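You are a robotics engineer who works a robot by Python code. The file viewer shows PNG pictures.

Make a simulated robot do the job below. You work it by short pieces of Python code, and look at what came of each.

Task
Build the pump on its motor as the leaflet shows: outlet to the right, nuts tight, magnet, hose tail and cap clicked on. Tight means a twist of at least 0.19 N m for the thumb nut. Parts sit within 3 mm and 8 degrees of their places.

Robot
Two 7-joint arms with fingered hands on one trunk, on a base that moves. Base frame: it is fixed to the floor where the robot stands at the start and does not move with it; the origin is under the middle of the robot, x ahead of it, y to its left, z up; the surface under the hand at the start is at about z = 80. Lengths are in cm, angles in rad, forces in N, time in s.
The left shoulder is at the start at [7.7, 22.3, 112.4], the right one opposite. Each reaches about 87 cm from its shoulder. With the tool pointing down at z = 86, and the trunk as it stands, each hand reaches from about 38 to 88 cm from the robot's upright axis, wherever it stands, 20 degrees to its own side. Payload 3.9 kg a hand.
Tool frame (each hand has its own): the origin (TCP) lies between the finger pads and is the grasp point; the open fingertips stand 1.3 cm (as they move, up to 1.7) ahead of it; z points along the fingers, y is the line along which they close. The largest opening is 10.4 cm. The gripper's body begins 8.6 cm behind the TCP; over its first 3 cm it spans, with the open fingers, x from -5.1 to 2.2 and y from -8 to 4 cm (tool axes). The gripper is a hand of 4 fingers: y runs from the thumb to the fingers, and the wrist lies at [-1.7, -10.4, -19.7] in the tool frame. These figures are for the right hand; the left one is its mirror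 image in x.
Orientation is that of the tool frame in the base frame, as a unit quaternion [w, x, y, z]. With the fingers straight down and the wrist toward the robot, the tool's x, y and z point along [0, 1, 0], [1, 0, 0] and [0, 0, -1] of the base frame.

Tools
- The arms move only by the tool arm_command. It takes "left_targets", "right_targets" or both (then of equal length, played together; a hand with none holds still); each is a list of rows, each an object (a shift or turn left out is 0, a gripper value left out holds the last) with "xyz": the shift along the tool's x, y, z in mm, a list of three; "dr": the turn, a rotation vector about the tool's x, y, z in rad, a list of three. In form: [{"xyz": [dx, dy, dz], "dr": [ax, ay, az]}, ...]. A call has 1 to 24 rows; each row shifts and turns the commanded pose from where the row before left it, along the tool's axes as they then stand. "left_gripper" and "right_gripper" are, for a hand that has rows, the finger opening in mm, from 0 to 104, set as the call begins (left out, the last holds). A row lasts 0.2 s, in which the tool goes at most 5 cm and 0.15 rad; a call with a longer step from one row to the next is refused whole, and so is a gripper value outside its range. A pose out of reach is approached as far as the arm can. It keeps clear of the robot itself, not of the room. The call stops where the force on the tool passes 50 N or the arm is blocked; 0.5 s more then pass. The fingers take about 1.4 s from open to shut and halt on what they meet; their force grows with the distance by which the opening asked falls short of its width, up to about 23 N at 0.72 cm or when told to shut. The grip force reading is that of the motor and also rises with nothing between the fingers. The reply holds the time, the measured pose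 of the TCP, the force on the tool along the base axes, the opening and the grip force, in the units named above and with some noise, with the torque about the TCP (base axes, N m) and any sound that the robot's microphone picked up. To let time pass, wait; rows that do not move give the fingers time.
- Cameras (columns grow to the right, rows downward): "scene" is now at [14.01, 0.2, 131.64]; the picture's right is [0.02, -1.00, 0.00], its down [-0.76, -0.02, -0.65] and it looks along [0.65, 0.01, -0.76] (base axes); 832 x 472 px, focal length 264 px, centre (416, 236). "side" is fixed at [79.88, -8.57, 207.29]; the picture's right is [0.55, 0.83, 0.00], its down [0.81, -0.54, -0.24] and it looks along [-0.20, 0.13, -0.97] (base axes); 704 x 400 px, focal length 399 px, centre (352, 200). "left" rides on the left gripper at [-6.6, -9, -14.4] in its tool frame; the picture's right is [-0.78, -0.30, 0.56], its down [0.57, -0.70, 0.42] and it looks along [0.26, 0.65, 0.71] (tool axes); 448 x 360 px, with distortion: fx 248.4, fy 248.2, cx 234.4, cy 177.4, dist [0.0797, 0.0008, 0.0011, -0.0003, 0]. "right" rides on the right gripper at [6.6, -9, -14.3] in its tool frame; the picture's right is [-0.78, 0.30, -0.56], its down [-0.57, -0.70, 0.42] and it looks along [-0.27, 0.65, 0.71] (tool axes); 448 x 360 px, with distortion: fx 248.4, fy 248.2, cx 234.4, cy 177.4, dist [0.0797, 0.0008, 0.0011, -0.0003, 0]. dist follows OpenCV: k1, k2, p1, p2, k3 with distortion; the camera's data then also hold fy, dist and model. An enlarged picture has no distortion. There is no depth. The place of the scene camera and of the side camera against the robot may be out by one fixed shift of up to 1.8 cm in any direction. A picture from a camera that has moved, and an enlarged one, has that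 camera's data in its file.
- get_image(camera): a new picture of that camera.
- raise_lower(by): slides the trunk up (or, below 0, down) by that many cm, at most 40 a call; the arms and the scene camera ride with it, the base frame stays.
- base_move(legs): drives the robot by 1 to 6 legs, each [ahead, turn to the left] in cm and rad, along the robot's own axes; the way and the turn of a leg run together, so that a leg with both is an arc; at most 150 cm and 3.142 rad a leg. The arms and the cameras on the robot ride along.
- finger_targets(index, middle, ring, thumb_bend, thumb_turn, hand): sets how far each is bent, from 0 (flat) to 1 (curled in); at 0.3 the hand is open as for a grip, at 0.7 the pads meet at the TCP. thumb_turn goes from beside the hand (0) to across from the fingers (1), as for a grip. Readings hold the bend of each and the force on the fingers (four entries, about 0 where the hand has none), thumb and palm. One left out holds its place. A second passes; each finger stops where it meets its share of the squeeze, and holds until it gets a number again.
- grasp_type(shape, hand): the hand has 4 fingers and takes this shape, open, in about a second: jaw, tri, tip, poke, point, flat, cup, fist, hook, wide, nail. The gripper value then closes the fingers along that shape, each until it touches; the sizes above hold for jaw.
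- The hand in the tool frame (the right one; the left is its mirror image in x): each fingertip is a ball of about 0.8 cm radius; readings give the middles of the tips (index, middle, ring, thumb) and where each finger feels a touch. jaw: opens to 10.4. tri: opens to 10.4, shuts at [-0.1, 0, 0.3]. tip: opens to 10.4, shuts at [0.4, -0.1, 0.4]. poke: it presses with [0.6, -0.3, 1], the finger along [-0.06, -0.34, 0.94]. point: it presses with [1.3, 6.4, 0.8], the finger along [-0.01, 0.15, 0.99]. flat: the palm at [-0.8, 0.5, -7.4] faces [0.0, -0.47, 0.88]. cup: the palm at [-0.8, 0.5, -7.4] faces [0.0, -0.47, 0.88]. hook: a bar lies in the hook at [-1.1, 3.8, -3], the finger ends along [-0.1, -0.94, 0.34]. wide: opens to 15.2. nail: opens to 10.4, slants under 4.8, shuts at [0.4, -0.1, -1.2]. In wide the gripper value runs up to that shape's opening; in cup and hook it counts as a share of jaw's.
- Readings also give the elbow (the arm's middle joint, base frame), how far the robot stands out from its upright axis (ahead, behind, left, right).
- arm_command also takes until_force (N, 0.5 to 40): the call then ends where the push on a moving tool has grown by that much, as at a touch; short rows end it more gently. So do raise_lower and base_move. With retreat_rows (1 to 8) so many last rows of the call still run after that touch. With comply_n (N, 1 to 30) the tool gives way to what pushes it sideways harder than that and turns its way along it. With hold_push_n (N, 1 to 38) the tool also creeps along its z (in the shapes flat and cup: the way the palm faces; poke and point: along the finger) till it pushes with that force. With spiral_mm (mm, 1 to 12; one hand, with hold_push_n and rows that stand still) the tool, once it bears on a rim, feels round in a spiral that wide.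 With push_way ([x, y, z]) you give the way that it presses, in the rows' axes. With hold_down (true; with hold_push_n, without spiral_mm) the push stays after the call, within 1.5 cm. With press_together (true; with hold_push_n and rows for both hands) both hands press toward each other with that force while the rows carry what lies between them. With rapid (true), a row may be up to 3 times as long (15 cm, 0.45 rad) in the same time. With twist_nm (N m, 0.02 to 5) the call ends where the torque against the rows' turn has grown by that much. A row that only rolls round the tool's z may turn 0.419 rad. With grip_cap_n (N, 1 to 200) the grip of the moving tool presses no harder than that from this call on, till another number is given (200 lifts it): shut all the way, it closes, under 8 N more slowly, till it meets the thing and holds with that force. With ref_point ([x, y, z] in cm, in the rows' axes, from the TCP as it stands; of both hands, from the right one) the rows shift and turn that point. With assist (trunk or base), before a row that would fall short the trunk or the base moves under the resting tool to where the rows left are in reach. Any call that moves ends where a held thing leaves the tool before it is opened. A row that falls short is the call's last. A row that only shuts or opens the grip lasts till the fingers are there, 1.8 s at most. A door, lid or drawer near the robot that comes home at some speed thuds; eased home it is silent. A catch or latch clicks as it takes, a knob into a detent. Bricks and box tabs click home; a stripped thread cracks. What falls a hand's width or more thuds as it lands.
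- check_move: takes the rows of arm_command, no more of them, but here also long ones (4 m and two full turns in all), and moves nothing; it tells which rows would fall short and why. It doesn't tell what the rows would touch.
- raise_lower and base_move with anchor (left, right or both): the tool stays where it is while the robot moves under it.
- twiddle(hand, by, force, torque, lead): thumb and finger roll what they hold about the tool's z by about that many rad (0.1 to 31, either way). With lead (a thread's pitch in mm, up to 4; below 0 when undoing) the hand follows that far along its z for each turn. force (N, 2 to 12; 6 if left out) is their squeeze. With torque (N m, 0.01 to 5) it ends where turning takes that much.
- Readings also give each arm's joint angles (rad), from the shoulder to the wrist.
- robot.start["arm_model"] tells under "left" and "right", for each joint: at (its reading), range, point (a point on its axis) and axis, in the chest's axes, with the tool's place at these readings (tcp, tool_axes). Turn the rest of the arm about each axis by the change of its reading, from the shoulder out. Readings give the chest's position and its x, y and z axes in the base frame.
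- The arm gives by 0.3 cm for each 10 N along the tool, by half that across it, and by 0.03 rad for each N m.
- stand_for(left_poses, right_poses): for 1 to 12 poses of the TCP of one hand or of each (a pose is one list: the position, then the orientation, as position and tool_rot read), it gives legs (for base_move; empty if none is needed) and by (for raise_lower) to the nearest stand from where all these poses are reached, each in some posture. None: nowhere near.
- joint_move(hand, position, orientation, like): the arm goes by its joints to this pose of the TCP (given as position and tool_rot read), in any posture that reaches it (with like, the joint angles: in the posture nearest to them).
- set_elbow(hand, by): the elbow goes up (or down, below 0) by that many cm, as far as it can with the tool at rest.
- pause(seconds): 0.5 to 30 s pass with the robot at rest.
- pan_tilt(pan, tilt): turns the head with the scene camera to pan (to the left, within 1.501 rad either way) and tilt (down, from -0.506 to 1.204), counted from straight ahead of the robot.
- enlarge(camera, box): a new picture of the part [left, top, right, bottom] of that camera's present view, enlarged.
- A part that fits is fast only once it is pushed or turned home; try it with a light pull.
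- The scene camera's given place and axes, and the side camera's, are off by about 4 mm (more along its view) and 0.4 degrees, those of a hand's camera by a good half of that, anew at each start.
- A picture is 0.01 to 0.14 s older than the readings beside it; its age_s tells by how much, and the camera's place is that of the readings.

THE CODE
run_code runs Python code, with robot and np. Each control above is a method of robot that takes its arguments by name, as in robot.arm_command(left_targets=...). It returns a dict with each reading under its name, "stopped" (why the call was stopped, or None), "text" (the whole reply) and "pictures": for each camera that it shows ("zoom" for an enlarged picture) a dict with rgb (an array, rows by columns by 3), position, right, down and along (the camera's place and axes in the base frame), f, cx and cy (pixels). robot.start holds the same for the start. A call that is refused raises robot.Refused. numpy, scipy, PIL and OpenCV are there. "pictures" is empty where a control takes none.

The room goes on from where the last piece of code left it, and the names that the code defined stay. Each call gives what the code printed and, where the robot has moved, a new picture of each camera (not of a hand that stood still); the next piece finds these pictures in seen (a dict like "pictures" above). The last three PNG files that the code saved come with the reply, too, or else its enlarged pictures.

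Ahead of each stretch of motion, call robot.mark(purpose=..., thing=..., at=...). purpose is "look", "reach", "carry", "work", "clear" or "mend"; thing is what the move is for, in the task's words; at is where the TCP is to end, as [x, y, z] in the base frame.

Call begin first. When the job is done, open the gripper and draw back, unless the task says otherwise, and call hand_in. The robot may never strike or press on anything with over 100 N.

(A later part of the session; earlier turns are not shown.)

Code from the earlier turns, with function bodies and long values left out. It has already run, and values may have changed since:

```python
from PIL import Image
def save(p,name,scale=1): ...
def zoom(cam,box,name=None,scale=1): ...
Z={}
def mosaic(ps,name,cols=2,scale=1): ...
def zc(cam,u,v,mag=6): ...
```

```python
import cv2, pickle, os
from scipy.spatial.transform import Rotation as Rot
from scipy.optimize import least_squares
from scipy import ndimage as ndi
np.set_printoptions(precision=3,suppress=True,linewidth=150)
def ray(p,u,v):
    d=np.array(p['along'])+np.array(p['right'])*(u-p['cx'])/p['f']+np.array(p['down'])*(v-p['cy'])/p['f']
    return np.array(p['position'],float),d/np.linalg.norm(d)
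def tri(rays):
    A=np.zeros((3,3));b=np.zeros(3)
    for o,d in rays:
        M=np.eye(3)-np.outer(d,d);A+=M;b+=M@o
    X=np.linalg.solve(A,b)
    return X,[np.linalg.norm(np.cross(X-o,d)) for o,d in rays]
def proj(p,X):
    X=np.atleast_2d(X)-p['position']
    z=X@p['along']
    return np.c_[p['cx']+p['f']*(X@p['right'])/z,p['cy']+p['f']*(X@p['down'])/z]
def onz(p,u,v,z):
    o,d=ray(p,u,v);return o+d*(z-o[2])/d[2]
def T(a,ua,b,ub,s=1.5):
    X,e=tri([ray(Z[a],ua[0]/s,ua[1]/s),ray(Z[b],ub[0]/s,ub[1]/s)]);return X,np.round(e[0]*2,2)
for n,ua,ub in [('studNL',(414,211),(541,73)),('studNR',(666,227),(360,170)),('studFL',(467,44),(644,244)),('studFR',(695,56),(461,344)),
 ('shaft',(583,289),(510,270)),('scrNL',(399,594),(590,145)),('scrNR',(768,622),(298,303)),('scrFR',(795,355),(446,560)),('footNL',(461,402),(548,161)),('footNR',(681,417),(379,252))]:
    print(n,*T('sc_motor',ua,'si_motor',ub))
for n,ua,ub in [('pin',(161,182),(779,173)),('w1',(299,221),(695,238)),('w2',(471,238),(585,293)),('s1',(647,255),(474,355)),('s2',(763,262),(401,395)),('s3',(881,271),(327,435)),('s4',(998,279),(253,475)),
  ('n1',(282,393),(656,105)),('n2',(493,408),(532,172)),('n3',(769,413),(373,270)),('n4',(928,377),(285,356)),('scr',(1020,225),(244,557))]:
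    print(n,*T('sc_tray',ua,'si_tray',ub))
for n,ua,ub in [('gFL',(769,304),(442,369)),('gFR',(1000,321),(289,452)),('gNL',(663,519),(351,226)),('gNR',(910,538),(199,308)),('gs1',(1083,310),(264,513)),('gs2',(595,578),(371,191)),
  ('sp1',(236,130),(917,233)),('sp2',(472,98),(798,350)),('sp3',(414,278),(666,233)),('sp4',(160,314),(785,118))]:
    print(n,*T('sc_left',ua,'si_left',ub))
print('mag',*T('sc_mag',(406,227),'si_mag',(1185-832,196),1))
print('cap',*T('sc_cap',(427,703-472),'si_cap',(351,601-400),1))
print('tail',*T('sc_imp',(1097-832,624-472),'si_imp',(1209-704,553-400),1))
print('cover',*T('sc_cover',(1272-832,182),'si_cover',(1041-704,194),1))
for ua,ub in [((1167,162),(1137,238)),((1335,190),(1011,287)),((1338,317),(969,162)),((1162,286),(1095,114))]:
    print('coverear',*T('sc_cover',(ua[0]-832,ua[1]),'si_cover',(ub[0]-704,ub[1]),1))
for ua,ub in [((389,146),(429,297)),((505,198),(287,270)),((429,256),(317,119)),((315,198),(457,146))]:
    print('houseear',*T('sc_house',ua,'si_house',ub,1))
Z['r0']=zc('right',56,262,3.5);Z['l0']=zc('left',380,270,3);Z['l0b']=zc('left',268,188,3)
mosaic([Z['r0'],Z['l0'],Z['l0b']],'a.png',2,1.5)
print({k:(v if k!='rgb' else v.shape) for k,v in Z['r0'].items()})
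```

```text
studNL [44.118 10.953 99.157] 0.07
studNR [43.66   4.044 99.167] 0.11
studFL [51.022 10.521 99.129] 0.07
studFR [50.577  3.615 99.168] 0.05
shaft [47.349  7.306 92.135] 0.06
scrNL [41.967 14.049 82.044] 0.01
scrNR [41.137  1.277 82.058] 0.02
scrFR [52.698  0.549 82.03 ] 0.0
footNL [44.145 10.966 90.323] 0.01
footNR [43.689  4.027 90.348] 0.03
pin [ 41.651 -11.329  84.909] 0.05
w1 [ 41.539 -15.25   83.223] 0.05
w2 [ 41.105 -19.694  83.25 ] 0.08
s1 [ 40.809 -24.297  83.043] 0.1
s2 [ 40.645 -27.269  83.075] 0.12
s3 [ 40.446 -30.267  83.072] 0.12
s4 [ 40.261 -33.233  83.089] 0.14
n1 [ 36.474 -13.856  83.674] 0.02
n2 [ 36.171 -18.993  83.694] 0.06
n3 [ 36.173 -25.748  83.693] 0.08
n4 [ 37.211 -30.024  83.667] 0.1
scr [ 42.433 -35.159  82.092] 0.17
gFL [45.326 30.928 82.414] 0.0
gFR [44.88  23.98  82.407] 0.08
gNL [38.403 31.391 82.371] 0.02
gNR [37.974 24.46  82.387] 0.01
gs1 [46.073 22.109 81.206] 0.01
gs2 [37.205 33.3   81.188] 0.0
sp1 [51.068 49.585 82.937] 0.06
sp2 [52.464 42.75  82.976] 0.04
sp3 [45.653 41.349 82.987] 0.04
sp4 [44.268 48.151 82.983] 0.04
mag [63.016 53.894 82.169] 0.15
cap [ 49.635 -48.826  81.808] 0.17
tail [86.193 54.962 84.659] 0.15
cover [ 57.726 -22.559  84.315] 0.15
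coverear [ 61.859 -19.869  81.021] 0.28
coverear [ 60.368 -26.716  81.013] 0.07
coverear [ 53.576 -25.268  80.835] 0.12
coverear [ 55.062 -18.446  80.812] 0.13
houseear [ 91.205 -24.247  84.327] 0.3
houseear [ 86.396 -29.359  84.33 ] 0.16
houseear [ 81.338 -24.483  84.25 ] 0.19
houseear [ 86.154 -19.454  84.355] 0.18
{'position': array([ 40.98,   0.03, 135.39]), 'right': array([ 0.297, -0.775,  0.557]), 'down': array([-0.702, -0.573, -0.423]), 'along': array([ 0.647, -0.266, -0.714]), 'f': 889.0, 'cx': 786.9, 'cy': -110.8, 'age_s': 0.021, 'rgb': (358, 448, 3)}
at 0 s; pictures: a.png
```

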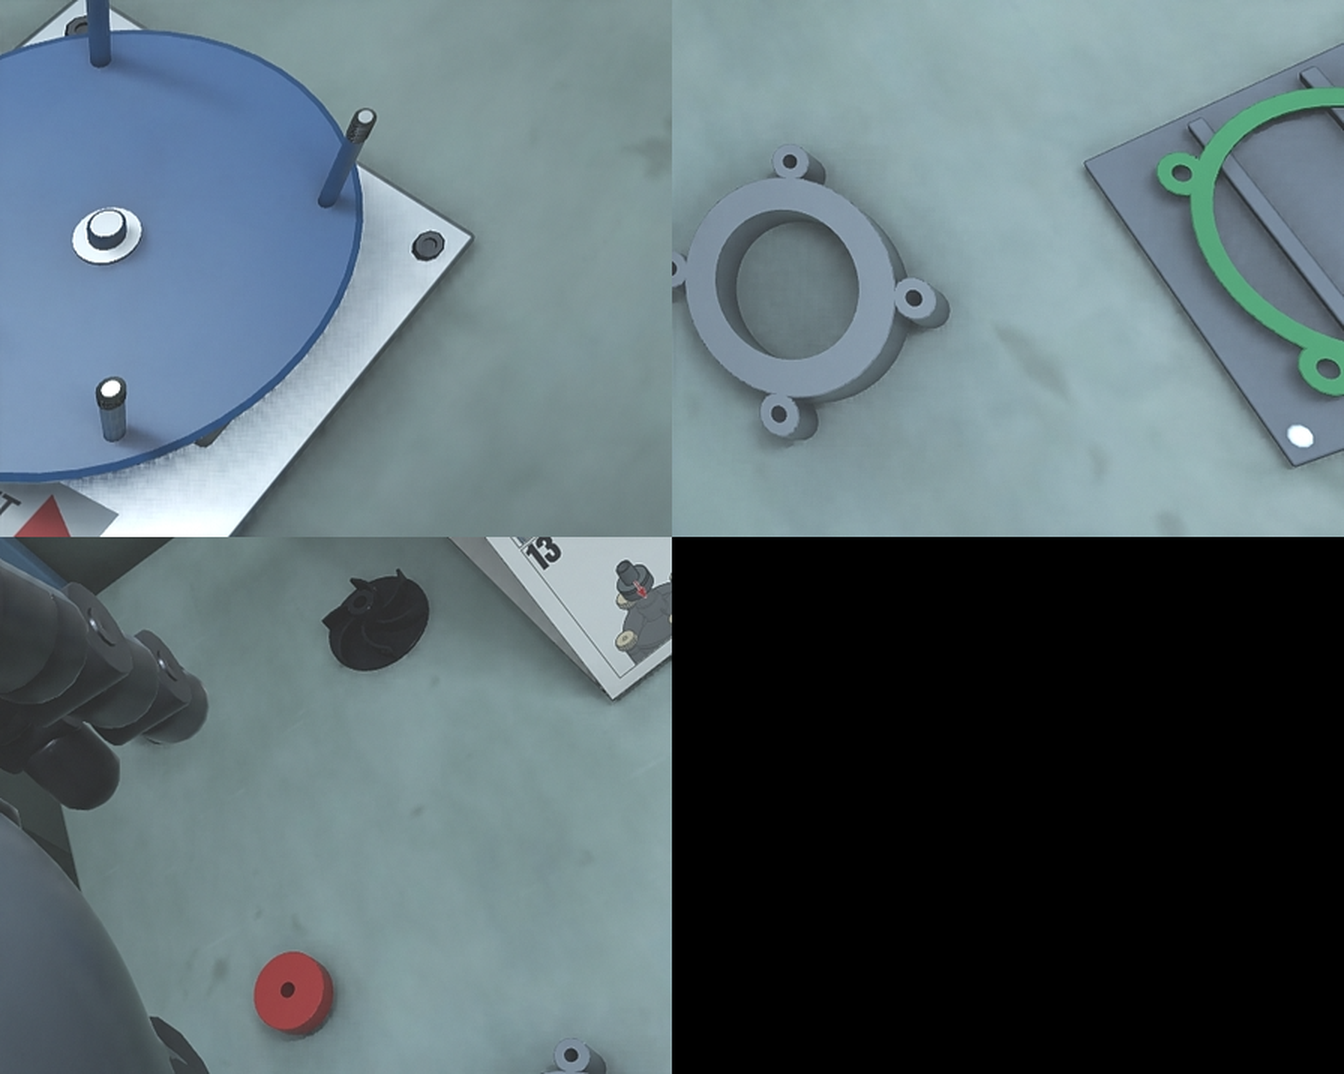

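```python
for i in range(3):
    r=robot.get_image(camera='right'); p=r['pictures']['right']; print(p['position'],p['along'],p['right'], r.get('right_position'),r.get('right_tool_rot'))
print(r['text']); print(list(r.keys())); print([k for k in p])
r=robot.get_image(camera='side'); p=r['pictures']['side']; print({k:v for k,v in p.items() if k!='rgb'})
S0=robot.start['pictures']
for n,a,b in [('leafTL',(285,83),(495,216)),('leafTR',(457,81),(366,322)),('leafBL',(306,206),(436,197)),('leafBR',(455,200),(334,280)),('tabNL',(83,320),(455,71)),('tabNR',(705,373),(149,232)),('tabFL',(245,142),(577,231))]:
    print(n,tri([ray(S0['scene'],*a),ray(S0['side'],*b)]))
print('imp',tri([ray(Z['sc_imp'],1370-832,705-472),ray(Z['l0b'],361/1.5,(600-537)/1.5)]))
print('mag',tri([ray(Z['sc_mag'],406,227),ray(Z['l0b'],287/1.5,(989-537)/1.5)]))
for n,X,uv in [('shaft',[47.349,7.306,92.135],(106,222)),('NR',[43.66,4.044,99.167],(111,386)),('FR',[50.577,3.615,99.168],(365,117)),('scr',[52.698,0.549,82.03],(428,244))]:
    print(n,onz(Z['r0'],uv[0]/1.5,uv[1]/1.5,X[2])-X)
for n,X,uv in [('sp2',[52.464,42.75,82.976],(790,161)),('sp3',[45.653,41.349,82.987],(913,298)),('gs2',[37.205,33.3,81.188],(1300,436)),('gFL',[45.326,30.928,82.414],(1181,173))]:
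    print(n,onz(Z['l0'],(uv[0]-672)/1.5,uv[1]/1.5,X[2])-X)
```

```text
[ 40.98   0.03 135.39] [ 0.647 -0.266 -0.714] [ 0.297 -0.775  0.557] None None
[ 40.98   0.03 135.39] [ 0.647 -0.266 -0.714] [ 0.297 -0.775  0.557] None None
[ 40.98   0.03 135.39] [ 0.647 -0.266 -0.714] [ 0.297 -0.775  0.557] None None
taken
['stopped', 'text', 'taken', 'pictures']
['position', 'right', 'down', 'along', 'f', 'cx', 'cy', 'fy', 'dist', 'model', 'age_s', 'rgb']
{'position': array([ 79.88,  -8.57, 207.29]), 'right': array([0.552, 0.834, 0.   ]), 'down': array([ 0.809, -0.536, -0.241]), 'along': array([-0.201,  0.133, -0.971]), 'f': 399.4, 'cx': 352.0, 'cy': 200.0, 'age_s': 0.099}
leafTL (array([ 82.867,  33.287, 107.15 ]), [np.float64(0.04309562457677839), np.float64(0.0430956245767775)])
leafTR (array([ 86.198,  -8.63 , 106.719]), [np.float64(0.0728122809525864), np.float64(0.07281228095258273)])
leafBL (array([67.996, 32.261, 80.643]), [np.float64(0.020751917774674403), np.float64(0.020751917774670538)])
leafBR (array([ 71.921, -10.005,  80.138]), [np.float64(0.03955238483086209), np.float64(0.039552384830864734)])
tabNL (array([34.167, 65.685, 81.111]), [np.float64(0.6301743011555362), np.float64(0.6301743011555108)])
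tabNR (array([ 26.73 , -51.055,  80.411]), [np.float64(0.3469741118078843), np.float64(0.3469741118079086)])
tabFL (array([101.911,  64.14 ,  80.213]), [np.float64(0.5837144284586765), np.float64(0.5837144284586823)])
imp (array([79.398, 38.209, 84.907]), [np.float64(0.21548469172302145), np.float64(0.2154846917230169)])
mag (array([61.646, 51.818, 84.088]), [np.float64(0.47884276585010205), np.float64(0.478842765850081)])
shaft [ 0.488 -0.813  0.   ]
NR [ 0.537 -0.792  0.   ]
FR [ 0.426 -0.842  0.   ]
scr [ 0.436 -0.725  0.   ]
sp2 [ 0.247 -1.403  0.   ]
sp3 [ 0.382 -1.338  0.   ]
gs2 [ 0.494 -1.242  0.   ]
gFL [ 0.376 -1.155  0.   ]
at 0 s; pictures: none, as the robot has not moved
```

```python
ST=dict(robot.start); ST.pop('pictures'); LOG=[]
def upd(r):
    for k,v in r.items():
        if k not in('pictures',): ST[k]=v
    LOG.append({k:v for k,v in r.items() if k!='pictures'})
    return r
def Rq(q): return Rot.from_quat([q[1],q[2],q[3],q[0]]).as_matrix()
def qR(R): q=Rot.from_matrix(R).as_quat(); return [float(q[3]),float(q[0]),float(q[1]),float(q[2])]
def pose(h): return np.array(ST[h+'_position'],float),Rq(ST[h+'_tool_rot'])
def Rdown(yaw):
    # yaw in degrees: direction of the tool's y in the base plane
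    a=np.radians(yaw); y=np.array([np.cos(a),np.sin(a),0]); z=np.array([0,0,-1.]); return np.c_[np.cross(y,z),y,z]
robot.mark(purpose='reach',thing='magnet',at=[63.4,52.8,82])
r=upd(robot.grasp_type(shape='tri',hand='left')); print(r['text'])
p,R=pose('left')
uv=proj(S0['side'],p+R@np.array([0,0,-5]))[0]; print(uv)
a=zc('side',uv[0],uv[1],4)
uv=proj(S0['scene'],p+R@np.array([0,0,-5]))[0]; print(uv)
b=zc('scene',uv[0],uv[1],2.5)
mosaic([a,b],'a.png',2)
```

```text
clock: 0.9
left_position: [44.61, 41.12, 117.26]
left_tool_rot: [0.0, 0.707, 0.708, 0.0]
left_wrist_force: [0.0, 0.4, -0.2]
left_moment: [0.0, -0.01, 0.0]
left_grip_width: 10.39
left_finger_force: 0.1
left_shape: tri
left_bend: [0.3, 0.3, 0.92, 0.3, 0.98]
left_finger forces: [0.0, 0.0, 0.1, 0.1, 0.0, 0.0]
left_fingertips: [[-1.2, 5.85, 0.31], [1.03, 5.99, 0.42], [3.05, -0.78, -4.8], [0.03, -6.0, 0.03]]
left_joint angles: [0.368, 1.304, 0.552, 2.115, 1.426, -1.934, 0.497]
left_elbow: [15.26, 50.28, 108.18]
right_position: [50.13, -6.62, 121.13]
right_tool_rot: [0.0, 0.707, 0.707, 0.0]
right_wrist_force: [0.3, 0.5, 1.8]
right_moment: [0.0, -0.01, 0.0]
right_grip_width: 10.35
right_finger_force: 0.1
right_shape: jaw
right_bend: [0.3, 0.3, 0.3, 0.3, 0.98]
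right_finger forces: [0.0, 0.0, 0.1, 0.0, 0.0, 0.1]
right_fingertips: [[1.2, 5.9, 0.34], [-1.1, 5.97, 0.39], [-3.44, 5.93, 0.05], [-0.07, -6.03, 0.11]]
right_joint angles: [1.693, 1.04, -0.78, 1.693, -1.763, 1.827, -2.185]
right_elbow: [31.34, -37.51, 124.57]
trunk travel left (down, up): [-57.5, 36.5]
robot x, y, heading: [-0.21, -0.06, 0.0]
stands out: [57.8, 23.5, 57.5, 45.0]
chest position: [-0.09, 0.09, 112.16]
chest axes: [[1.0, 0.0, -0.0001], [0.0, 1.0, -0.0001], [0.0001, 0.0001, 1.0]]
head pan, tilt: [0.021, 0.864]
[443.11   56.115]
[29.651 65.23 ]
at 1 s; pictures: scene, side, a.png
```

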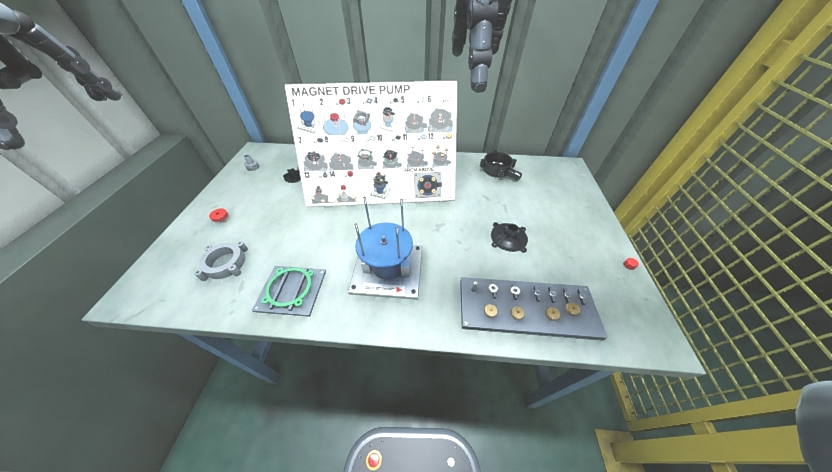

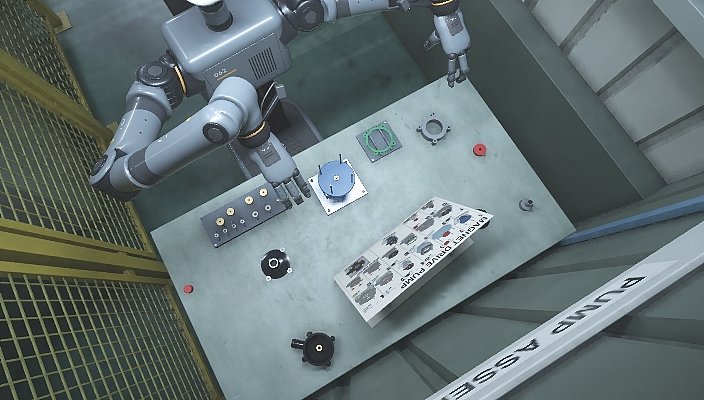

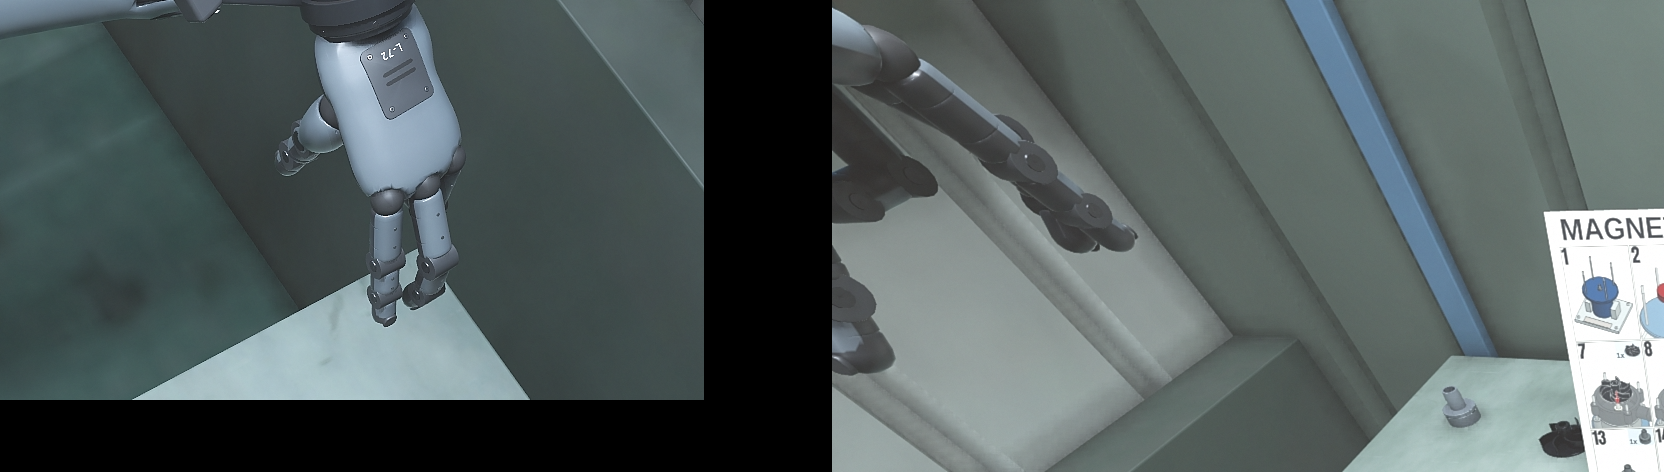

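```python
def gray(p): 
    return p['rgb'].astype(float)
def edgepts(p,X,r,w=4,N=72,ang=None,pol=0,axis=None):
    im=ndi.gaussian_filter(p['rgb'].astype(float),(0.7,0.7,0))
    th=np.linspace(0,2*np.pi,N,endpoint=False) if ang is None else np.radians(np.linspace(ang[0],ang[1],N))
    C=np.array(X)+r*np.c_[np.cos(th),np.sin(th),0*th]
    uv=proj(p,C); uv2=proj(p,np.array(X)+r*np.c_[np.cos(th+1e-3),np.sin(th+1e-3),0*th]); c=proj(p,X)[0]
    t=uv2-uv; n=np.c_[t[:,1],-t[:,0]]; n/=np.linalg.norm(n,axis=1)[:,None]; n*=np.sign(((uv-c)*n).sum(1))[:,None]
    s=np.arange(-w,w+.01,.25); out=[]
    H,W=im.shape[:2]
    for a,b in zip(uv,n):
        P=a+s[:,None]*b
        if P.min()<1 or P[:,0].max()>W-2 or P[:,1].max()>H-2: continue
        v=np.stack([ndi.map_coordinates(im[...,k],[P[:,1]-.5,P[:,0]-.5],order=1) for k in range(3)],1)
        g=ndi.gaussian_filter1d(v,2,axis=0,order=1)*4
        m=np.linalg.norm(g,axis=1) if pol==0 else np.maximum(pol*g.sum(1)/1.73,0)
        k=m.argmax()
        if k<2 or k>len(s)-3: continue
        d=(m[k-1]-m[k+1])/(2*(m[k-1]-2*m[k]+m[k+1])-1e-9)
        out.append([*(a+(s[k]+.25*d)*b),m[k]])
    return np.array(out)
def fitcirc(p,X,r,w=4,N=72,ang=None,pol=0,fixr=False,it=2):
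    X=np.array(X,float)
    for i in range(it):
        E=edgepts(p,X,r,w if i==0 else max(2,min(w,2.5)),N,ang,pol)
        if len(E)<6: return None
        E=E[E[:,2]>0.25*np.percentile(E[:,2],70)]
        Q=np.array([onz(p,u,v,X[2])[:2] for u,v,_ in E])
        px=np.linalg.norm(X-p['position'])/p['f']
        f=lambda a:(np.linalg.norm(Q-a[:2],axis=1)-(r if fixr else a[2]))/px
        s=least_squares(f,[X[0],X[1],r],loss='cauchy',f_scale=0.5)
        X[:2]=s.x[:2]
        if not fixr: r=s.x[2]
    res=f(s.x)
    return dict(X=X,r=r,uv=proj(p,X)[0],E=E,rms=np.median(abs(res)),n=int((abs(res)<1).sum()))
def draw(p,circs=(),pts=(),scale=2,name=None,crop=None):
    im=cv2.resize(p['rgb'],None,fx=scale,fy=scale,interpolation=cv2.INTER_CUBIC).copy()
    th=np.linspace(0,2*np.pi,48,endpoint=False)
    for c in circs:
        X,r=c[0],c[1]; col=c[2] if len(c)>2 else (255,255,0)
        for u,v in proj(p,np.array(X)+r*np.c_[np.cos(th),np.sin(th),0*th])*scale:
            if abs(u)<1e4 and abs(v)<1e4: cv2.circle(im,(int(u),int(v)),1 if scale>2 else 0,col,-1)
    for X in pts:
        u,v=proj(p,X)[0]*scale
        if abs(u)<1e4 and abs(v)<1e4: cv2.drawMarker(im,(int(u),int(v)),(255,0,255),cv2.MARKER_CROSS,9,1)
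    if crop: im=im[int(crop[1]*scale):int(crop[3]*scale),int(crop[0]*scale):int(crop[2]*scale)]
    if name: Image.fromarray(im).save(name)
    return im
def two(a,b,X,r,**k):
    A=fitcirc(Z[a],X,r,**k);B=fitcirc(Z[b],X,r,**k)
    if A is None or B is None: return None
    Y,e=tri([ray(Z[a],*A['uv']),ray(Z[b],*B['uv'])])
    return Y.round(3),round(e[0]*2,3),round(A['r'],3),round(B['r'],3),round(A['rms'],2),round(B['rms'],2)
print('mag',two('sc_mag','si_mag',[63.016,53.894,82.169],2.25),two('sc_mag','si_mag',[63.016,53.894,82.169],.42))
print('mag bottom',[tri([ray(Z['sc_mag'],*uv),(np.array([63.016,53.894,0])+2.25*np.array([-.7,-.7,0]),np.array([0,0,1.]))]) for uv in [(441,250),(452,266)]])
print('spacer',two('sc_left','si_left',[48.36,45.46,82.97],4.2),two('sc_left','si_left',[48.36,45.46,82.97],2.8),two('sc_left','si_left',[45.653,41.349,82.987],.3),two('sc_left','si_left',[45.653,41.349,82.987],.7))
print('gasket',two('sc_left','si_left',[41.65,27.69,82.4],4.3),two('sc_left','si_left',[41.65,27.69,82.4],3.7),two('sc_left','si_left',[37.974,24.46,82.387],.3))
print('flange',two('sc_motor','si_motor',[47.35,7.3,90.33],5.6))
print('shaft',two('sc_motor','si_motor',[47.35,7.3,92.135],.33))
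print('w1',two('sc_tray','si_tray',[41.539,-15.25,83.223],.9),two('sc_tray','si_tray',[41.539,-15.25,83.223],.4))
print('s1',two('sc_tray','si_tray',[40.809,-24.297,83.043],.65),two('sc_tray','si_tray',[40.809,-24.297,83.043],.28))
print('n1',two('sc_tray','si_tray',[36.474,-13.856,83.674],1.2),two('sc_tray','si_tray',[36.474,-13.856,83.674],.28))
print('house',two('sc_house','si_house',[86.27,-24.39,84.32],4.3),two('sc_house','si_house',[86.27,-24.39,84.32],3.7))
print('cover',two('sc_cover','si_cover',[57.726,-22.559,84.315],1.1))
print('cap',two('sc_cap','si_cap',[49.635,-48.826,81.808],1.35))
p,R=pose('left'); sh=np.array([.4,-1.1,0])
for n,uv,x in [('iMCP',(387,201),-1.2),('mMCP',(428,187),1.1),('rMCP',(457,158),3.4),('iPIP',(385,268),-1.2),('iDIP',(383,297),-1.2),('itip',(384,315),-1.2)]:
    o,d=ray(a,*uv);o=R.T@(o+sh-p);d=R.T@d;print(n,o+d*(x-o[0])/d[0])
for n,ua,ub in [('iPIP',(385,268),(1030-832,163)),('iDIP',(383,297),(1092-832,210)),('itip',(384,315),(1119-832,237)),('ttip',(288,167),(862-832,345))]:
    X,e=tri([ray(a,*ua),ray(b,*ub)]);print(n,R.T@(X+sh-p),e[0])
pl=robot.get_image(camera='left')['pictures']['left']; save(pl,'a.png',2.5)
```

```text
mag (array([63.03 , 53.915, 82.095]), np.float64(0.1), np.float64(2.097), np.float64(2.082), np.float64(0.16), np.float64(0.19)) (array([63.044, 53.922, 82.135]), np.float64(0.117), np.float64(0.419), np.float64(0.422), np.float64(0.05), np.float64(0.07))
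mag bottom [(array([61.639, 52.136, 81.963]), [np.float64(0.269552038322392), np.float64(0.2695520383223864)]), (array([61.62 , 52.153, 80.991]), [np.float64(0.24423212325595278), np.float64(0.24423212325593777)])]
spacer (array([48.383, 45.477, 82.863]), np.float64(0.06), np.float64(4.236), np.float64(4.212), np.float64(0.14), np.float64(0.24)) (array([48.374, 45.479, 82.924]), np.float64(0.054), np.float64(2.893), np.float64(2.892), np.float64(0.08), np.float64(0.07)) (array([45.672, 41.38 , 82.932]), np.float64(0.035), np.float64(0.294), np.float64(0.297), np.float64(0.05), np.float64(0.06)) (array([45.685, 41.393, 82.849]), np.float64(0.047), np.float64(0.768), np.float64(0.739), np.float64(0.1), np.float64(0.23))
gasket (array([41.671, 27.715, 82.327]), np.float64(0.017), np.float64(4.523), np.float64(4.552), np.float64(0.08), np.float64(0.16)) (array([41.663, 27.719, 82.358]), np.float64(0.002), np.float64(3.889), np.float64(3.914), np.float64(0.11), np.float64(0.07)) (array([37.979, 24.477, 82.341]), np.float64(0.017), np.float64(0.294), np.float64(0.298), np.float64(0.06), np.float64(0.06))
flange (array([47.316,  7.309, 90.43 ]), np.float64(0.072), np.float64(5.596), np.float64(5.663), np.float64(0.18), np.float64(0.35))
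shaft (array([47.366,  7.295, 92.15 ]), np.float64(0.029), np.float64(0.318), np.float64(0.313), np.float64(0.1), np.float64(0.09))
w1 (array([ 41.556, -15.262,  83.161]), np.float64(0.037), np.float64(0.884), np.float64(0.887), np.float64(0.16), np.float64(0.15)) (array([ 41.552, -15.271,  83.203]), np.float64(0.038), np.float64(0.425), np.float64(0.431), np.float64(0.06), np.float64(0.07))
s1 (array([ 40.824, -24.297,  83.025]), np.float64(0.082), np.float64(0.661), np.float64(0.634), np.float64(0.12), np.float64(0.1)) (array([ 40.824, -24.298,  83.04 ]), np.float64(0.083), np.float64(0.295), np.float64(0.305), np.float64(0.13), np.float64(0.08))
n1 (array([ 36.469, -13.86 ,  83.628]), np.float64(0.023), np.float64(1.168), np.float64(1.172), np.float64(0.1), np.float64(0.08)) (array([ 36.471, -13.862,  83.628]), np.float64(0.023), np.float64(0.281), np.float64(0.278), np.float64(0.06), np.float64(0.07))
house (array([ 86.335, -24.376,  84.317]), np.float64(0.405), np.float64(4.26), np.float64(4.308), np.float64(0.63), np.float64(0.35)) (array([ 86.296, -24.308,  84.259]), np.float64(0.013), np.float64(3.975), np.float64(3.694), np.float64(0.13), np.float64(0.8))
cover (array([ 57.728, -22.601,  84.133]), np.float64(0.106), np.float64(1.368), np.float64(1.088), np.float64(0.11), np.float64(0.08))
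cap (array([ 49.629, -48.836,  81.895]), np.float64(0.208), np.float64(1.245), np.float64(1.249), np.float64(0.17), np.float64(0.07))
iMCP [-1.2    2.813 -8.001]
mMCP [ 1.1    3.549 -8.387]
rMCP [ 3.4    3.122 -8.797]
iPIP [-1.2    4.527 -3.237]
iDIP [-1.2    5.244 -0.931]
itip [-1.2    5.853  0.337]
iPIP [-1.449  4.677 -3.726] 0.032866547880022724
iDIP [-1.548  5.466 -1.435] 0.07048784503413708
itip [-1.347  5.942  0.076] 0.004138928114363452
ttip [-0.234 -5.825 -0.296] 0.10348301936887638
at 1 s; pictures: a.png
```

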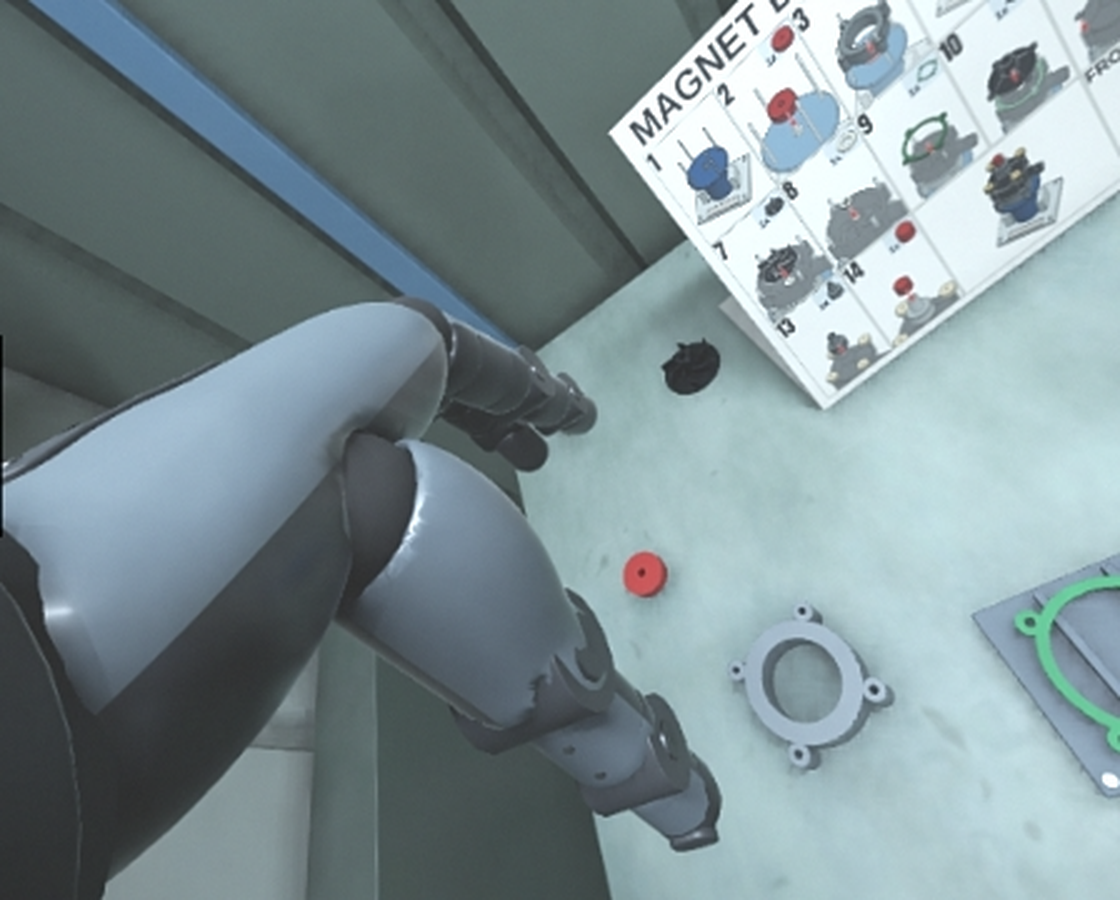

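```python
def P(x,y,z,yaw): return [x,y,z]+qR(Rdown(yaw))
def sf(L=None,Rr=None):
    k={}
    if L:k['left_poses']=L
    if Rr:k['right_poses']=Rr
    r=robot.stand_for(**k); return r['text']
for n,l in [('mag',[P(63.4,52.8,82,0)]),('mag-30',[P(63.4,52.8,82,-30)]),('motorL',[P(47.7,6.3,92,-93.6),P(47.7,6.3,108,-93.6)]),('spacer',[P(48.8,44.4,82,-33.5)]),('gasket',[P(42,26.6,82,-93.6)]),('imp',[P(80.5,39,83,0)]),('imp20',[P(80.5,39,83,15)]),('tail',[P(86.6,54,82,20)])]:
    print(n,sf(L=l))
for n,l in [('house',[P(86.7,-25.4,83,-43)]),('house47',[P(86.7,-25.4,83,47)]),('motorR',[P(47.7,6.3,95,86.4),P(47.7,6.3,108,86.4)]),('motorR0',[P(47.7,6.3,95,-3.6),P(47.7,6.3,108,-3.6)]),('tray',[P(42,-12.3,84,86.4),P(40.6,-34,83,86.4),P(36.8,-15,83,86.4)]),('cap',[P(50,-50,81,0)]),('cover',[P(58,-23.5,84,30)])]:
    print(n,sf(Rr=l))
def rows_to(p0,R0,p1,R1,n):
    rows=[];rv=Rot.from_matrix(R0.T@R1).as_rotvec()/n; R=R0.copy()
    for i in range(n):
        rows.append({'xyz':[float(x) for x in R.T@(p1-p0)/n*10],'dr':[float(x) for x in rv]}); R=R@Rot.from_rotvec(rv).as_matrix()
    return rows
def chk(h,wps):
    p,R=pose(h);rows=[]
    for w in wps:
        p1=np.array(w[:3],float);R1=Rdown(w[3]) if np.isscalar(w[3]) else w[3]
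        rows+=rows_to(p,R,p1,R1,2);p,R=p1,R1
    return robot.check_move(**{h+'_targets':rows})['text']
print(chk('left',[(63.4,52.8,90,-20),(63.4,52.8,82,-20),(60,45,100,-40),(47.7,6.3,105,-93.6),(47.7,6.3,92,-93.6)]))
```

```text
mag legs: [[7.5, 0.0]]
by: 0.0
mag-30 legs: [[0.0, 0.785], [10.61, 0.0], [0.0, -0.785]]
by: 0.0
motorL legs: []
by: 0.0
spacer legs: []
by: 0.0
gasket legs: []
by: 0.0
imp legs: [[0.0, 0.464], [16.77, 0.0], [0.0, -0.464]]
by: 0.0
imp20 legs: [[15.0, 0.0]]
by: 0.0
tail legs: [[0.0, 0.588], [27.04, 0.0], [0.0, -0.588]]
by: 0.0
house legs: [[22.5, 0.0]]
by: 0.0
house47 legs: [[0.0, -0.321], [23.72, 0.0], [0.0, 0.321]]
by: 0.0
motorR legs: []
by: 0.0
motorR0 legs: []
by: 0.0
tray legs: []
by: 0.0
cap legs: []
by: 0.0
cover legs: []
by: 0.0
every row is in reach
left fingertips at the last pose, as now bent (base frame): [[46.0, 0.4, 91.7], [48.3, 0.1, 91.6], [50.6, 6.8, 96.8], [48.0, 12.2, 91.9]]
at 1 s; pictures: scene, side
```

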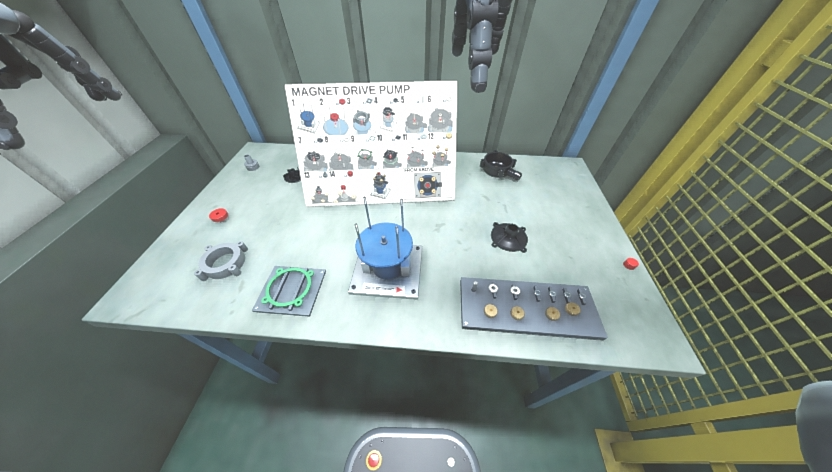

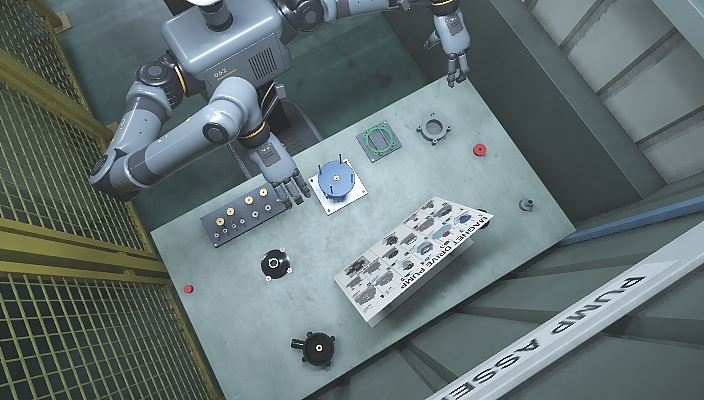

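```python
AM=robot.start['arm_model']
def fk(h,q,full=False):
    m=AM[h];R=np.eye(3);t=np.zeros(3);pts=[]
    for i in range(7):
        a=np.array(m['axis'][i]);a=a/np.linalg.norm(a);p=np.array(m['point'][i]);pts.append(R@p+t)
        Ri=Rot.from_rotvec(a*(q[i]-m['at'][i])).as_matrix()
        t=R@(p-Ri@p)+t;R=R@Ri
    Rt=R@np.array(m['tool_axes']).T;pt=R@np.array(m['tcp'])+t
    return (pt,Rt,pts) if full else (pt,Rt)
def first(t): return ' | '.join(l for l in t.split('\n') if 'fingertips' not in l)[:420]
for d in [10,14]:
    print('==== base',d)
    def c(h,n,w): print(n,first(chk(h,[(x-d,y,z,a) for x,y,z,a in w])))
    c('left','mag-motor',[(63.4,52.8,90,-20),(63.4,52.8,82,-20),(60,45,100,-40),(47.7,6.3,105,-93.6),(47.7,6.3,92,-93.6)])
    c('left','gasket',[(60,45,100,-40),(42,26.6,95,-93.6),(42,26.6,82,-93.6),(42,26.6,105,-93.6),(47.7,6.3,105,-93.6)])
    c('left','imp',[(80.5,39,95,10),(80.5,39,83,10)])
    c('left','tail',[(86.6,54,95,20),(86.6,54,83,20)])
    c('right','house',[(70,-25,105,-20),(86.7,-25.4,92,-43),(86.7,-25.4,83,-43),(70,-25,105,-20),(47.7,6.3,105,-3.6),(47.7,6.3,95,-3.6)])
    c('right','tray',[(60,-25,105,30),(42,-12.3,95,86.4),(42,-12.3,84,86.4),(40.6,-34,83,86.4),(36.8,-15,83,86.4),(40,-15,105,86.4),(44,3,103,86.4),(44,10,100,86.4)])
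```

```text
==== base 10
mag-motor every row is in reach
gasket every row is in reach
imp every row is in reach
tail left hand would fall short: row 2, 3, 4 (row 2: the arm is stretched; short by 0.4 cm and 0.0 rad; no clear posture reaches the last pose from here; it does with the base 10.0 cm ahead and 0.0 to the left; it does with the tool turned by [0.175, -0.489, 0.0] rad about the base axes; with assist the robot looks for a place from which the rows are in reach)
house every row is in reach
tray right hand would fall short: row 2, 3, 4, 5, 6, 7, 8, 9, 10, 11, 12, 13, 14, 15, 16 (row 2: joint 7 at its end (1 is at the shoulder); short by 2.5 cm and 0.052 rad; another posture of the arm reaches the last pose; with assist the robot looks for a place from which the rows are in reach)
==== base 14
mag-motor every row is in reach
gasket left hand would fall short: row 4, 5, 7, 8 (row 4: joint 1, 4 at its end (1 is at the shoulder); short by 0.7 cm and 0.017 rad; another posture of the arm reaches the last pose; with assist the robot looks for a place from which the rows are in reach)
imp every row is in reach
tail every row is in reach
house every row is in reach
tray right hand would fall short: row 2, 3, 4, 5, 6, 7, 8, 9, 10, 11, 12, 13, 14, 15, 16 (row 2: joint 7 at its end (1 is at the shoulder); short by 1.9 cm and 0.052 rad; another posture of the arm reaches the last pose; with assist the robot looks for a place from which the rows are in reach)
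at 1 s; pictures: scene, side
```

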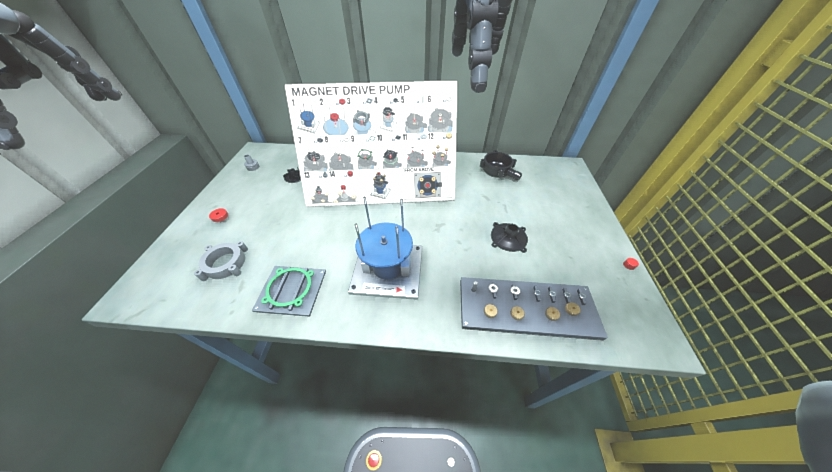

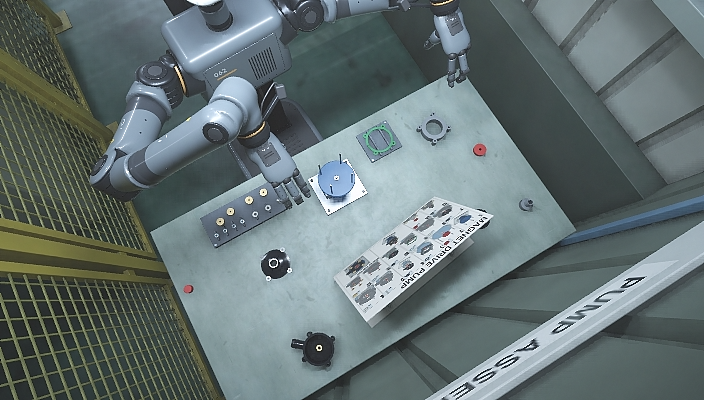

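```python
def ik(h,p,R,q0,chest,w0=0.02):
    rg=np.array(AM[h]['range']);mid=rg.mean(1);half=(rg[:,1]-rg[:,0])/2
    def f(q):
        pt,Rt=fk(h,q)
        return np.r_[(pt+chest-p)*.3,Rot.from_matrix(R.T@Rt).as_rotvec()*6,w0*((q-mid)/half)**3*3]
    s=least_squares(f,np.clip(q0,rg[:,0]+1e-3,rg[:,1]-1e-3),bounds=(rg[:,0],rg[:,1]),max_nfev=60)
    e=f(s.x);return s.x,np.linalg.norm(e[:6]),min((s.x-rg[:,0]).min(),(rg[:,1]-s.x).min())
rng=np.random.default_rng(0)
def iks(h,p,R,chest,n=8):
    rg=np.array(AM[h]['range']);out=[]
    for i in range(n):
        q,e,m=ik(h,np.array(p,float),R,rng.uniform(rg[:,0]*.7,rg[:,1]*.7),np.array(chest,float))
        if e<.03 and not any(np.abs(q-o[0]).max()<.25 for o in out): out.append((q,m,fk(h,q,True)[2][3]+chest))
    return out
import time;t=time.time()
for nm,p,yaw in [('tray',(41,-20,83),86.4),('motor',(47.7,6.3,100),86.4),('motor0',(47.7,6.3,100),-3.6),('house',(86.7,-25.4,83),-43)]:
    for q,m,e in iks('right',p,Rdown(yaw),(10,0,112.16)): print(nm,q.round(2),round(m,2),e.round(0))
print(time.time()-t)
```

```text
tray [-0.28  1.74 -0.23  2.26 -1.04  0.76  1.83] 0.26 [ 18. -51. 116.]
motor [ 1.16  0.87 -0.85  2.36  1.52 -1.22  0.17] 0.15 [ 43. -38. 109.]
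motor [ 2.08  1.06 -1.9   2.06 -0.75  0.57  2.56] 0.44 [ 39. -36. 130.]
motor0 [ 2.1   0.78 -1.57  2.45  1.37 -1.44  2.2 ] 0.06 [ 42. -28. 131.]
house [ 1.19  0.66 -1.24  1.03  0.76 -1.27  1.51] 0.74 [ 45. -32. 106.]
house [ 1.03  0.5  -0.83  0.95  0.42 -1.36  1.34] 0.65 [ 44. -29. 102.]
house [ 0.95  0.29 -0.4   0.86  0.03 -1.37  1.14] 0.63 [ 44. -25.  99.]
7.932553291320801
at 1 s; pictures: none, as the robot has not moved
```

```python
CAMS=['scene','side','left','right']
CAL={c:np.zeros(6) for c in CAMS}; SH=np.array([.4,-1.1,0.])
def cal(p,cam=None,C=None,S=None):
    cam=cam or p['cam']; C=CAL[cam] if C is None else C; S=SH if S is None else S
    n=p.get('nom',p)
    R=np.c_[n['right'],n['down'],n['along']]; R=Rot.from_matrix(R).as_matrix(); Rn=R@Rot.from_rotvec(C[3:]).as_matrix()
    q=dict(p); q['nom']={k:n[k] for k in('position','right','down','along')}; q['cam']=cam
    q['position']=np.array(n['position'])+R@C[:3]+(S if cam in('scene','side') else 0)
    q['right'],q['down'],q['along']=Rn.T
    return q
BASEPIC={}
def base(cam):
    p=robot.get_image(camera=cam)['pictures'][cam]; BASEPIC[cam]=p; return cal(p,cam)
def projd(p,X):
    X=np.atleast_2d(X)-p['position']; z=X@p['along']; x=X@p['right']/z; y=X@p['down']/z
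    return np.c_[p['cx']+p['f']*x,p['cy']+p['f']*y],z
def look(cam,X,mag=6,b=None):
    b=b or base(cam); uv,z=projd(b,X); u,v=uv[0]
    if 'dist' in b:
        x=(u-b['cx'])/b['f'];y=(v-b['cy'])/b['f'];k=1+.0797*(x*x+y*y)+.0008*(x*x+y*y)**2
        u=b['cx']+b['f']*x*k;v=b['cy']+b['f']*y*k
    return cal(zc(cam,u,v,mag),cam)
# landmarks: name -> [X, r, polarity]
s=SH.copy()
LM={'shaft':[[47.366,7.295,92.15],.316,0],
 'gFL':[[45.33,30.94,82.35],.296,1],'gFR':[[44.89,24.0,82.35],.296,1],'gNL':[[38.41,31.41,82.34],.296,1],'gNR':[[37.979,24.477,82.341],.296,1],
 'sp1':[[51.08,49.6,82.92],.296,1],'sp2':[[52.48,42.77,82.93],.296,1],'sp3':[[45.672,41.38,82.932],.296,1],'sp4':[[44.28,48.17,82.93],.296,1],
 'mag':[[63.044,53.922,82.135],.42,1],
 'w1':[[41.552,-15.271,83.203],.428,1],'w2':[[41.12,-19.7,83.21],.428,1],
 's1':[[40.824,-24.298,83.04],.3,0],'s2':[[40.66,-27.27,83.06],.3,0],'s3':[[40.46,-30.27,83.06],.3,0],'s4':[[40.27,-33.24,83.07],.3,0],
 'n1':[[36.471,-13.862,83.628],.28,1],'n2':[[36.17,-19.0,83.64],.28,1],'n3':[[36.17,-25.75,83.64],.28,1],'n4':[[37.21,-30.03,83.63],.28,1],
 'NL':[[44.13,10.953,99.16],.14,0],'NR':[[43.67,4.044,99.167],.14,0],'FL':[[51.03,10.521,99.14],.14,0],'FR':[[50.59,3.615,99.168],.14,0],
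 'gs1':[[46.073,22.109,81.2],.33,-1],'gs2':[[37.205,33.3,81.19],.33,-1],'cov':[[57.728,-22.601,84.2],1.09,0]}
for k in LM: LM[k][0]=np.array(LM[k][0])+s
GONE=set(); OBS=[]; STOP=[0]
def observe(cam,names=None,w=4,show=None,off=None,add=True,tol=.5):
    b=base(cam); H,W=b['rgb'].shape[:2]; pics=[];tiles=[];got=[]
    STOP[0]+=1
    for n in (names or LM):
        if n in GONE: continue
        X,r,pol=LM[n]; X=X+(0 if off is None else np.array(off)); uv,z=projd(b,X); u,v=uv[0]
        if z[0]<3 or not(6<u<W-6 and 6<v<H-6): continue
        p=None
        for q in pics:
            a=proj(q,X)[0]; m=r*q['f']/z[0]+w+8
            if m<a[0]<q['rgb'].shape[1]-m and m<a[1]<q['rgb'].shape[0]-m: p=q;break
        if p is None: p=look(cam,X,6,b); pics.append(p)
        rp=r*p['f']/z[0]
        F=fitcirc(p,X,r,w=min(w,max(2,rp*.8)),pol=pol,it=3,N=48)
        ok=F is not None and F['n']>=34 and F['rms']<.3 and abs(F['r']-r)*p['f']/z[0]<max(tol,.08*rp)
        c=proj(p,X)[0]; m=max(14,rp*2.2)
        im=draw(p,[(F['X'],F['r'],(0,255,0) if ok else (255,0,0))] if F else [],scale=4)
        t=cv2.getRectSubPix(im,(int(8*m),int(8*m)),(float(c[0]*4),float(c[1]*4))); t=cv2.resize(t,(130,130),interpolation=cv2.INTER_AREA); cv2.putText(t,n,(2,12),0,.45,(255,255,0),1); tiles.append(t)
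        if ok:
            got.append((n,tuple(np.round((F['X']-LM[n][0])[:2],2).tolist())))
            if add: OBS.append(dict(n=n,cam=cam,p={k:v for k,v in p.items() if k!='rgb'},uv=F['uv'],stop=STOP[0]))
    if show and tiles: mosaic(tiles,show,9)
    return got
print(observe('scene',show='a.png')); print(observe('side',show='b.png'))
print(observe('right',['shaft','NR','FR','cov'],show='c.png',off=[0,.25,0]))
```

```text
[('shaft', (0.0, -0.01)), ('gFL', (-0.0, 0.02)), ('gFR', (0.0, 0.03)), ('gNL', (0.01, -0.01)), ('gNR', (0.0, -0.01)), ('sp1', (-0.0, 0.03)), ('sp2', (-0.02, 0.04)), ('sp3', (-0.0, 0.02)), ('sp4', (-0.01, 0.05)), ('mag', (-0.0, 0.07)), ('w1', (0.01, 0.02)), ('w2', (0.01, 0.01)), ('s1', (0.02, 0.04)), ('s2', (-0.02, 0.04)), ('s3', (-0.0, 0.06)), ('s4', (-0.01, 0.07)), ('n1', (0.01, 0.01)), ('n2', (0.0, 0.02)), ('n3', (0.0, 0.03)), ('n4', (0.01, 0.05)), ('NL', (0.05, -0.01)), ('NR', (0.07, -0.02)), ('cov', (-0.04, 0.07))]
[('shaft', (-0.0, 0.02)), ('gFL', (0.02, 0.02)), ('gFR', (0.0, 0.05)), ('gNL', (0.01, 0.01)), ('gNR', (-0.0, 0.02)), ('sp1', (0.01, -0.05)), ('sp2', (-0.01, -0.01)), ('sp3', (0.01, -0.01)), ('sp4', (0.02, -0.01)), ('mag', (0.02, -0.05)), ('w1', (-0.01, -0.02)), ('w2', (-0.01, -0.04)), ('s1', (-0.02, -0.03)), ('s2', (-0.04, -0.05)), ('s3', (-0.04, -0.04)), ('s4', (-0.04, -0.06)), ('n1', (-0.0, -0.01)), ('n2', (-0.01, -0.01)), ('n3', (-0.03, -0.04)), ('n4', (-0.03, -0.05)), ('NL', (-0.02, 0.05)), ('NR', (-0.01, 0.04)), ('FL', (-0.01, 0.04)), ('FR', (-0.01, 0.02)), ('gs1', (0.05, -0.01)), ('gs2', (0.02, 0.01)), ('cov', (-0.01, -0.04))]
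[('shaft', (0.03, 0.26)), ('NR', (0.08, 0.28)), ('FR', (0.02, 0.26))]
at 1 s; pictures: a.png, b.png, c.png
```

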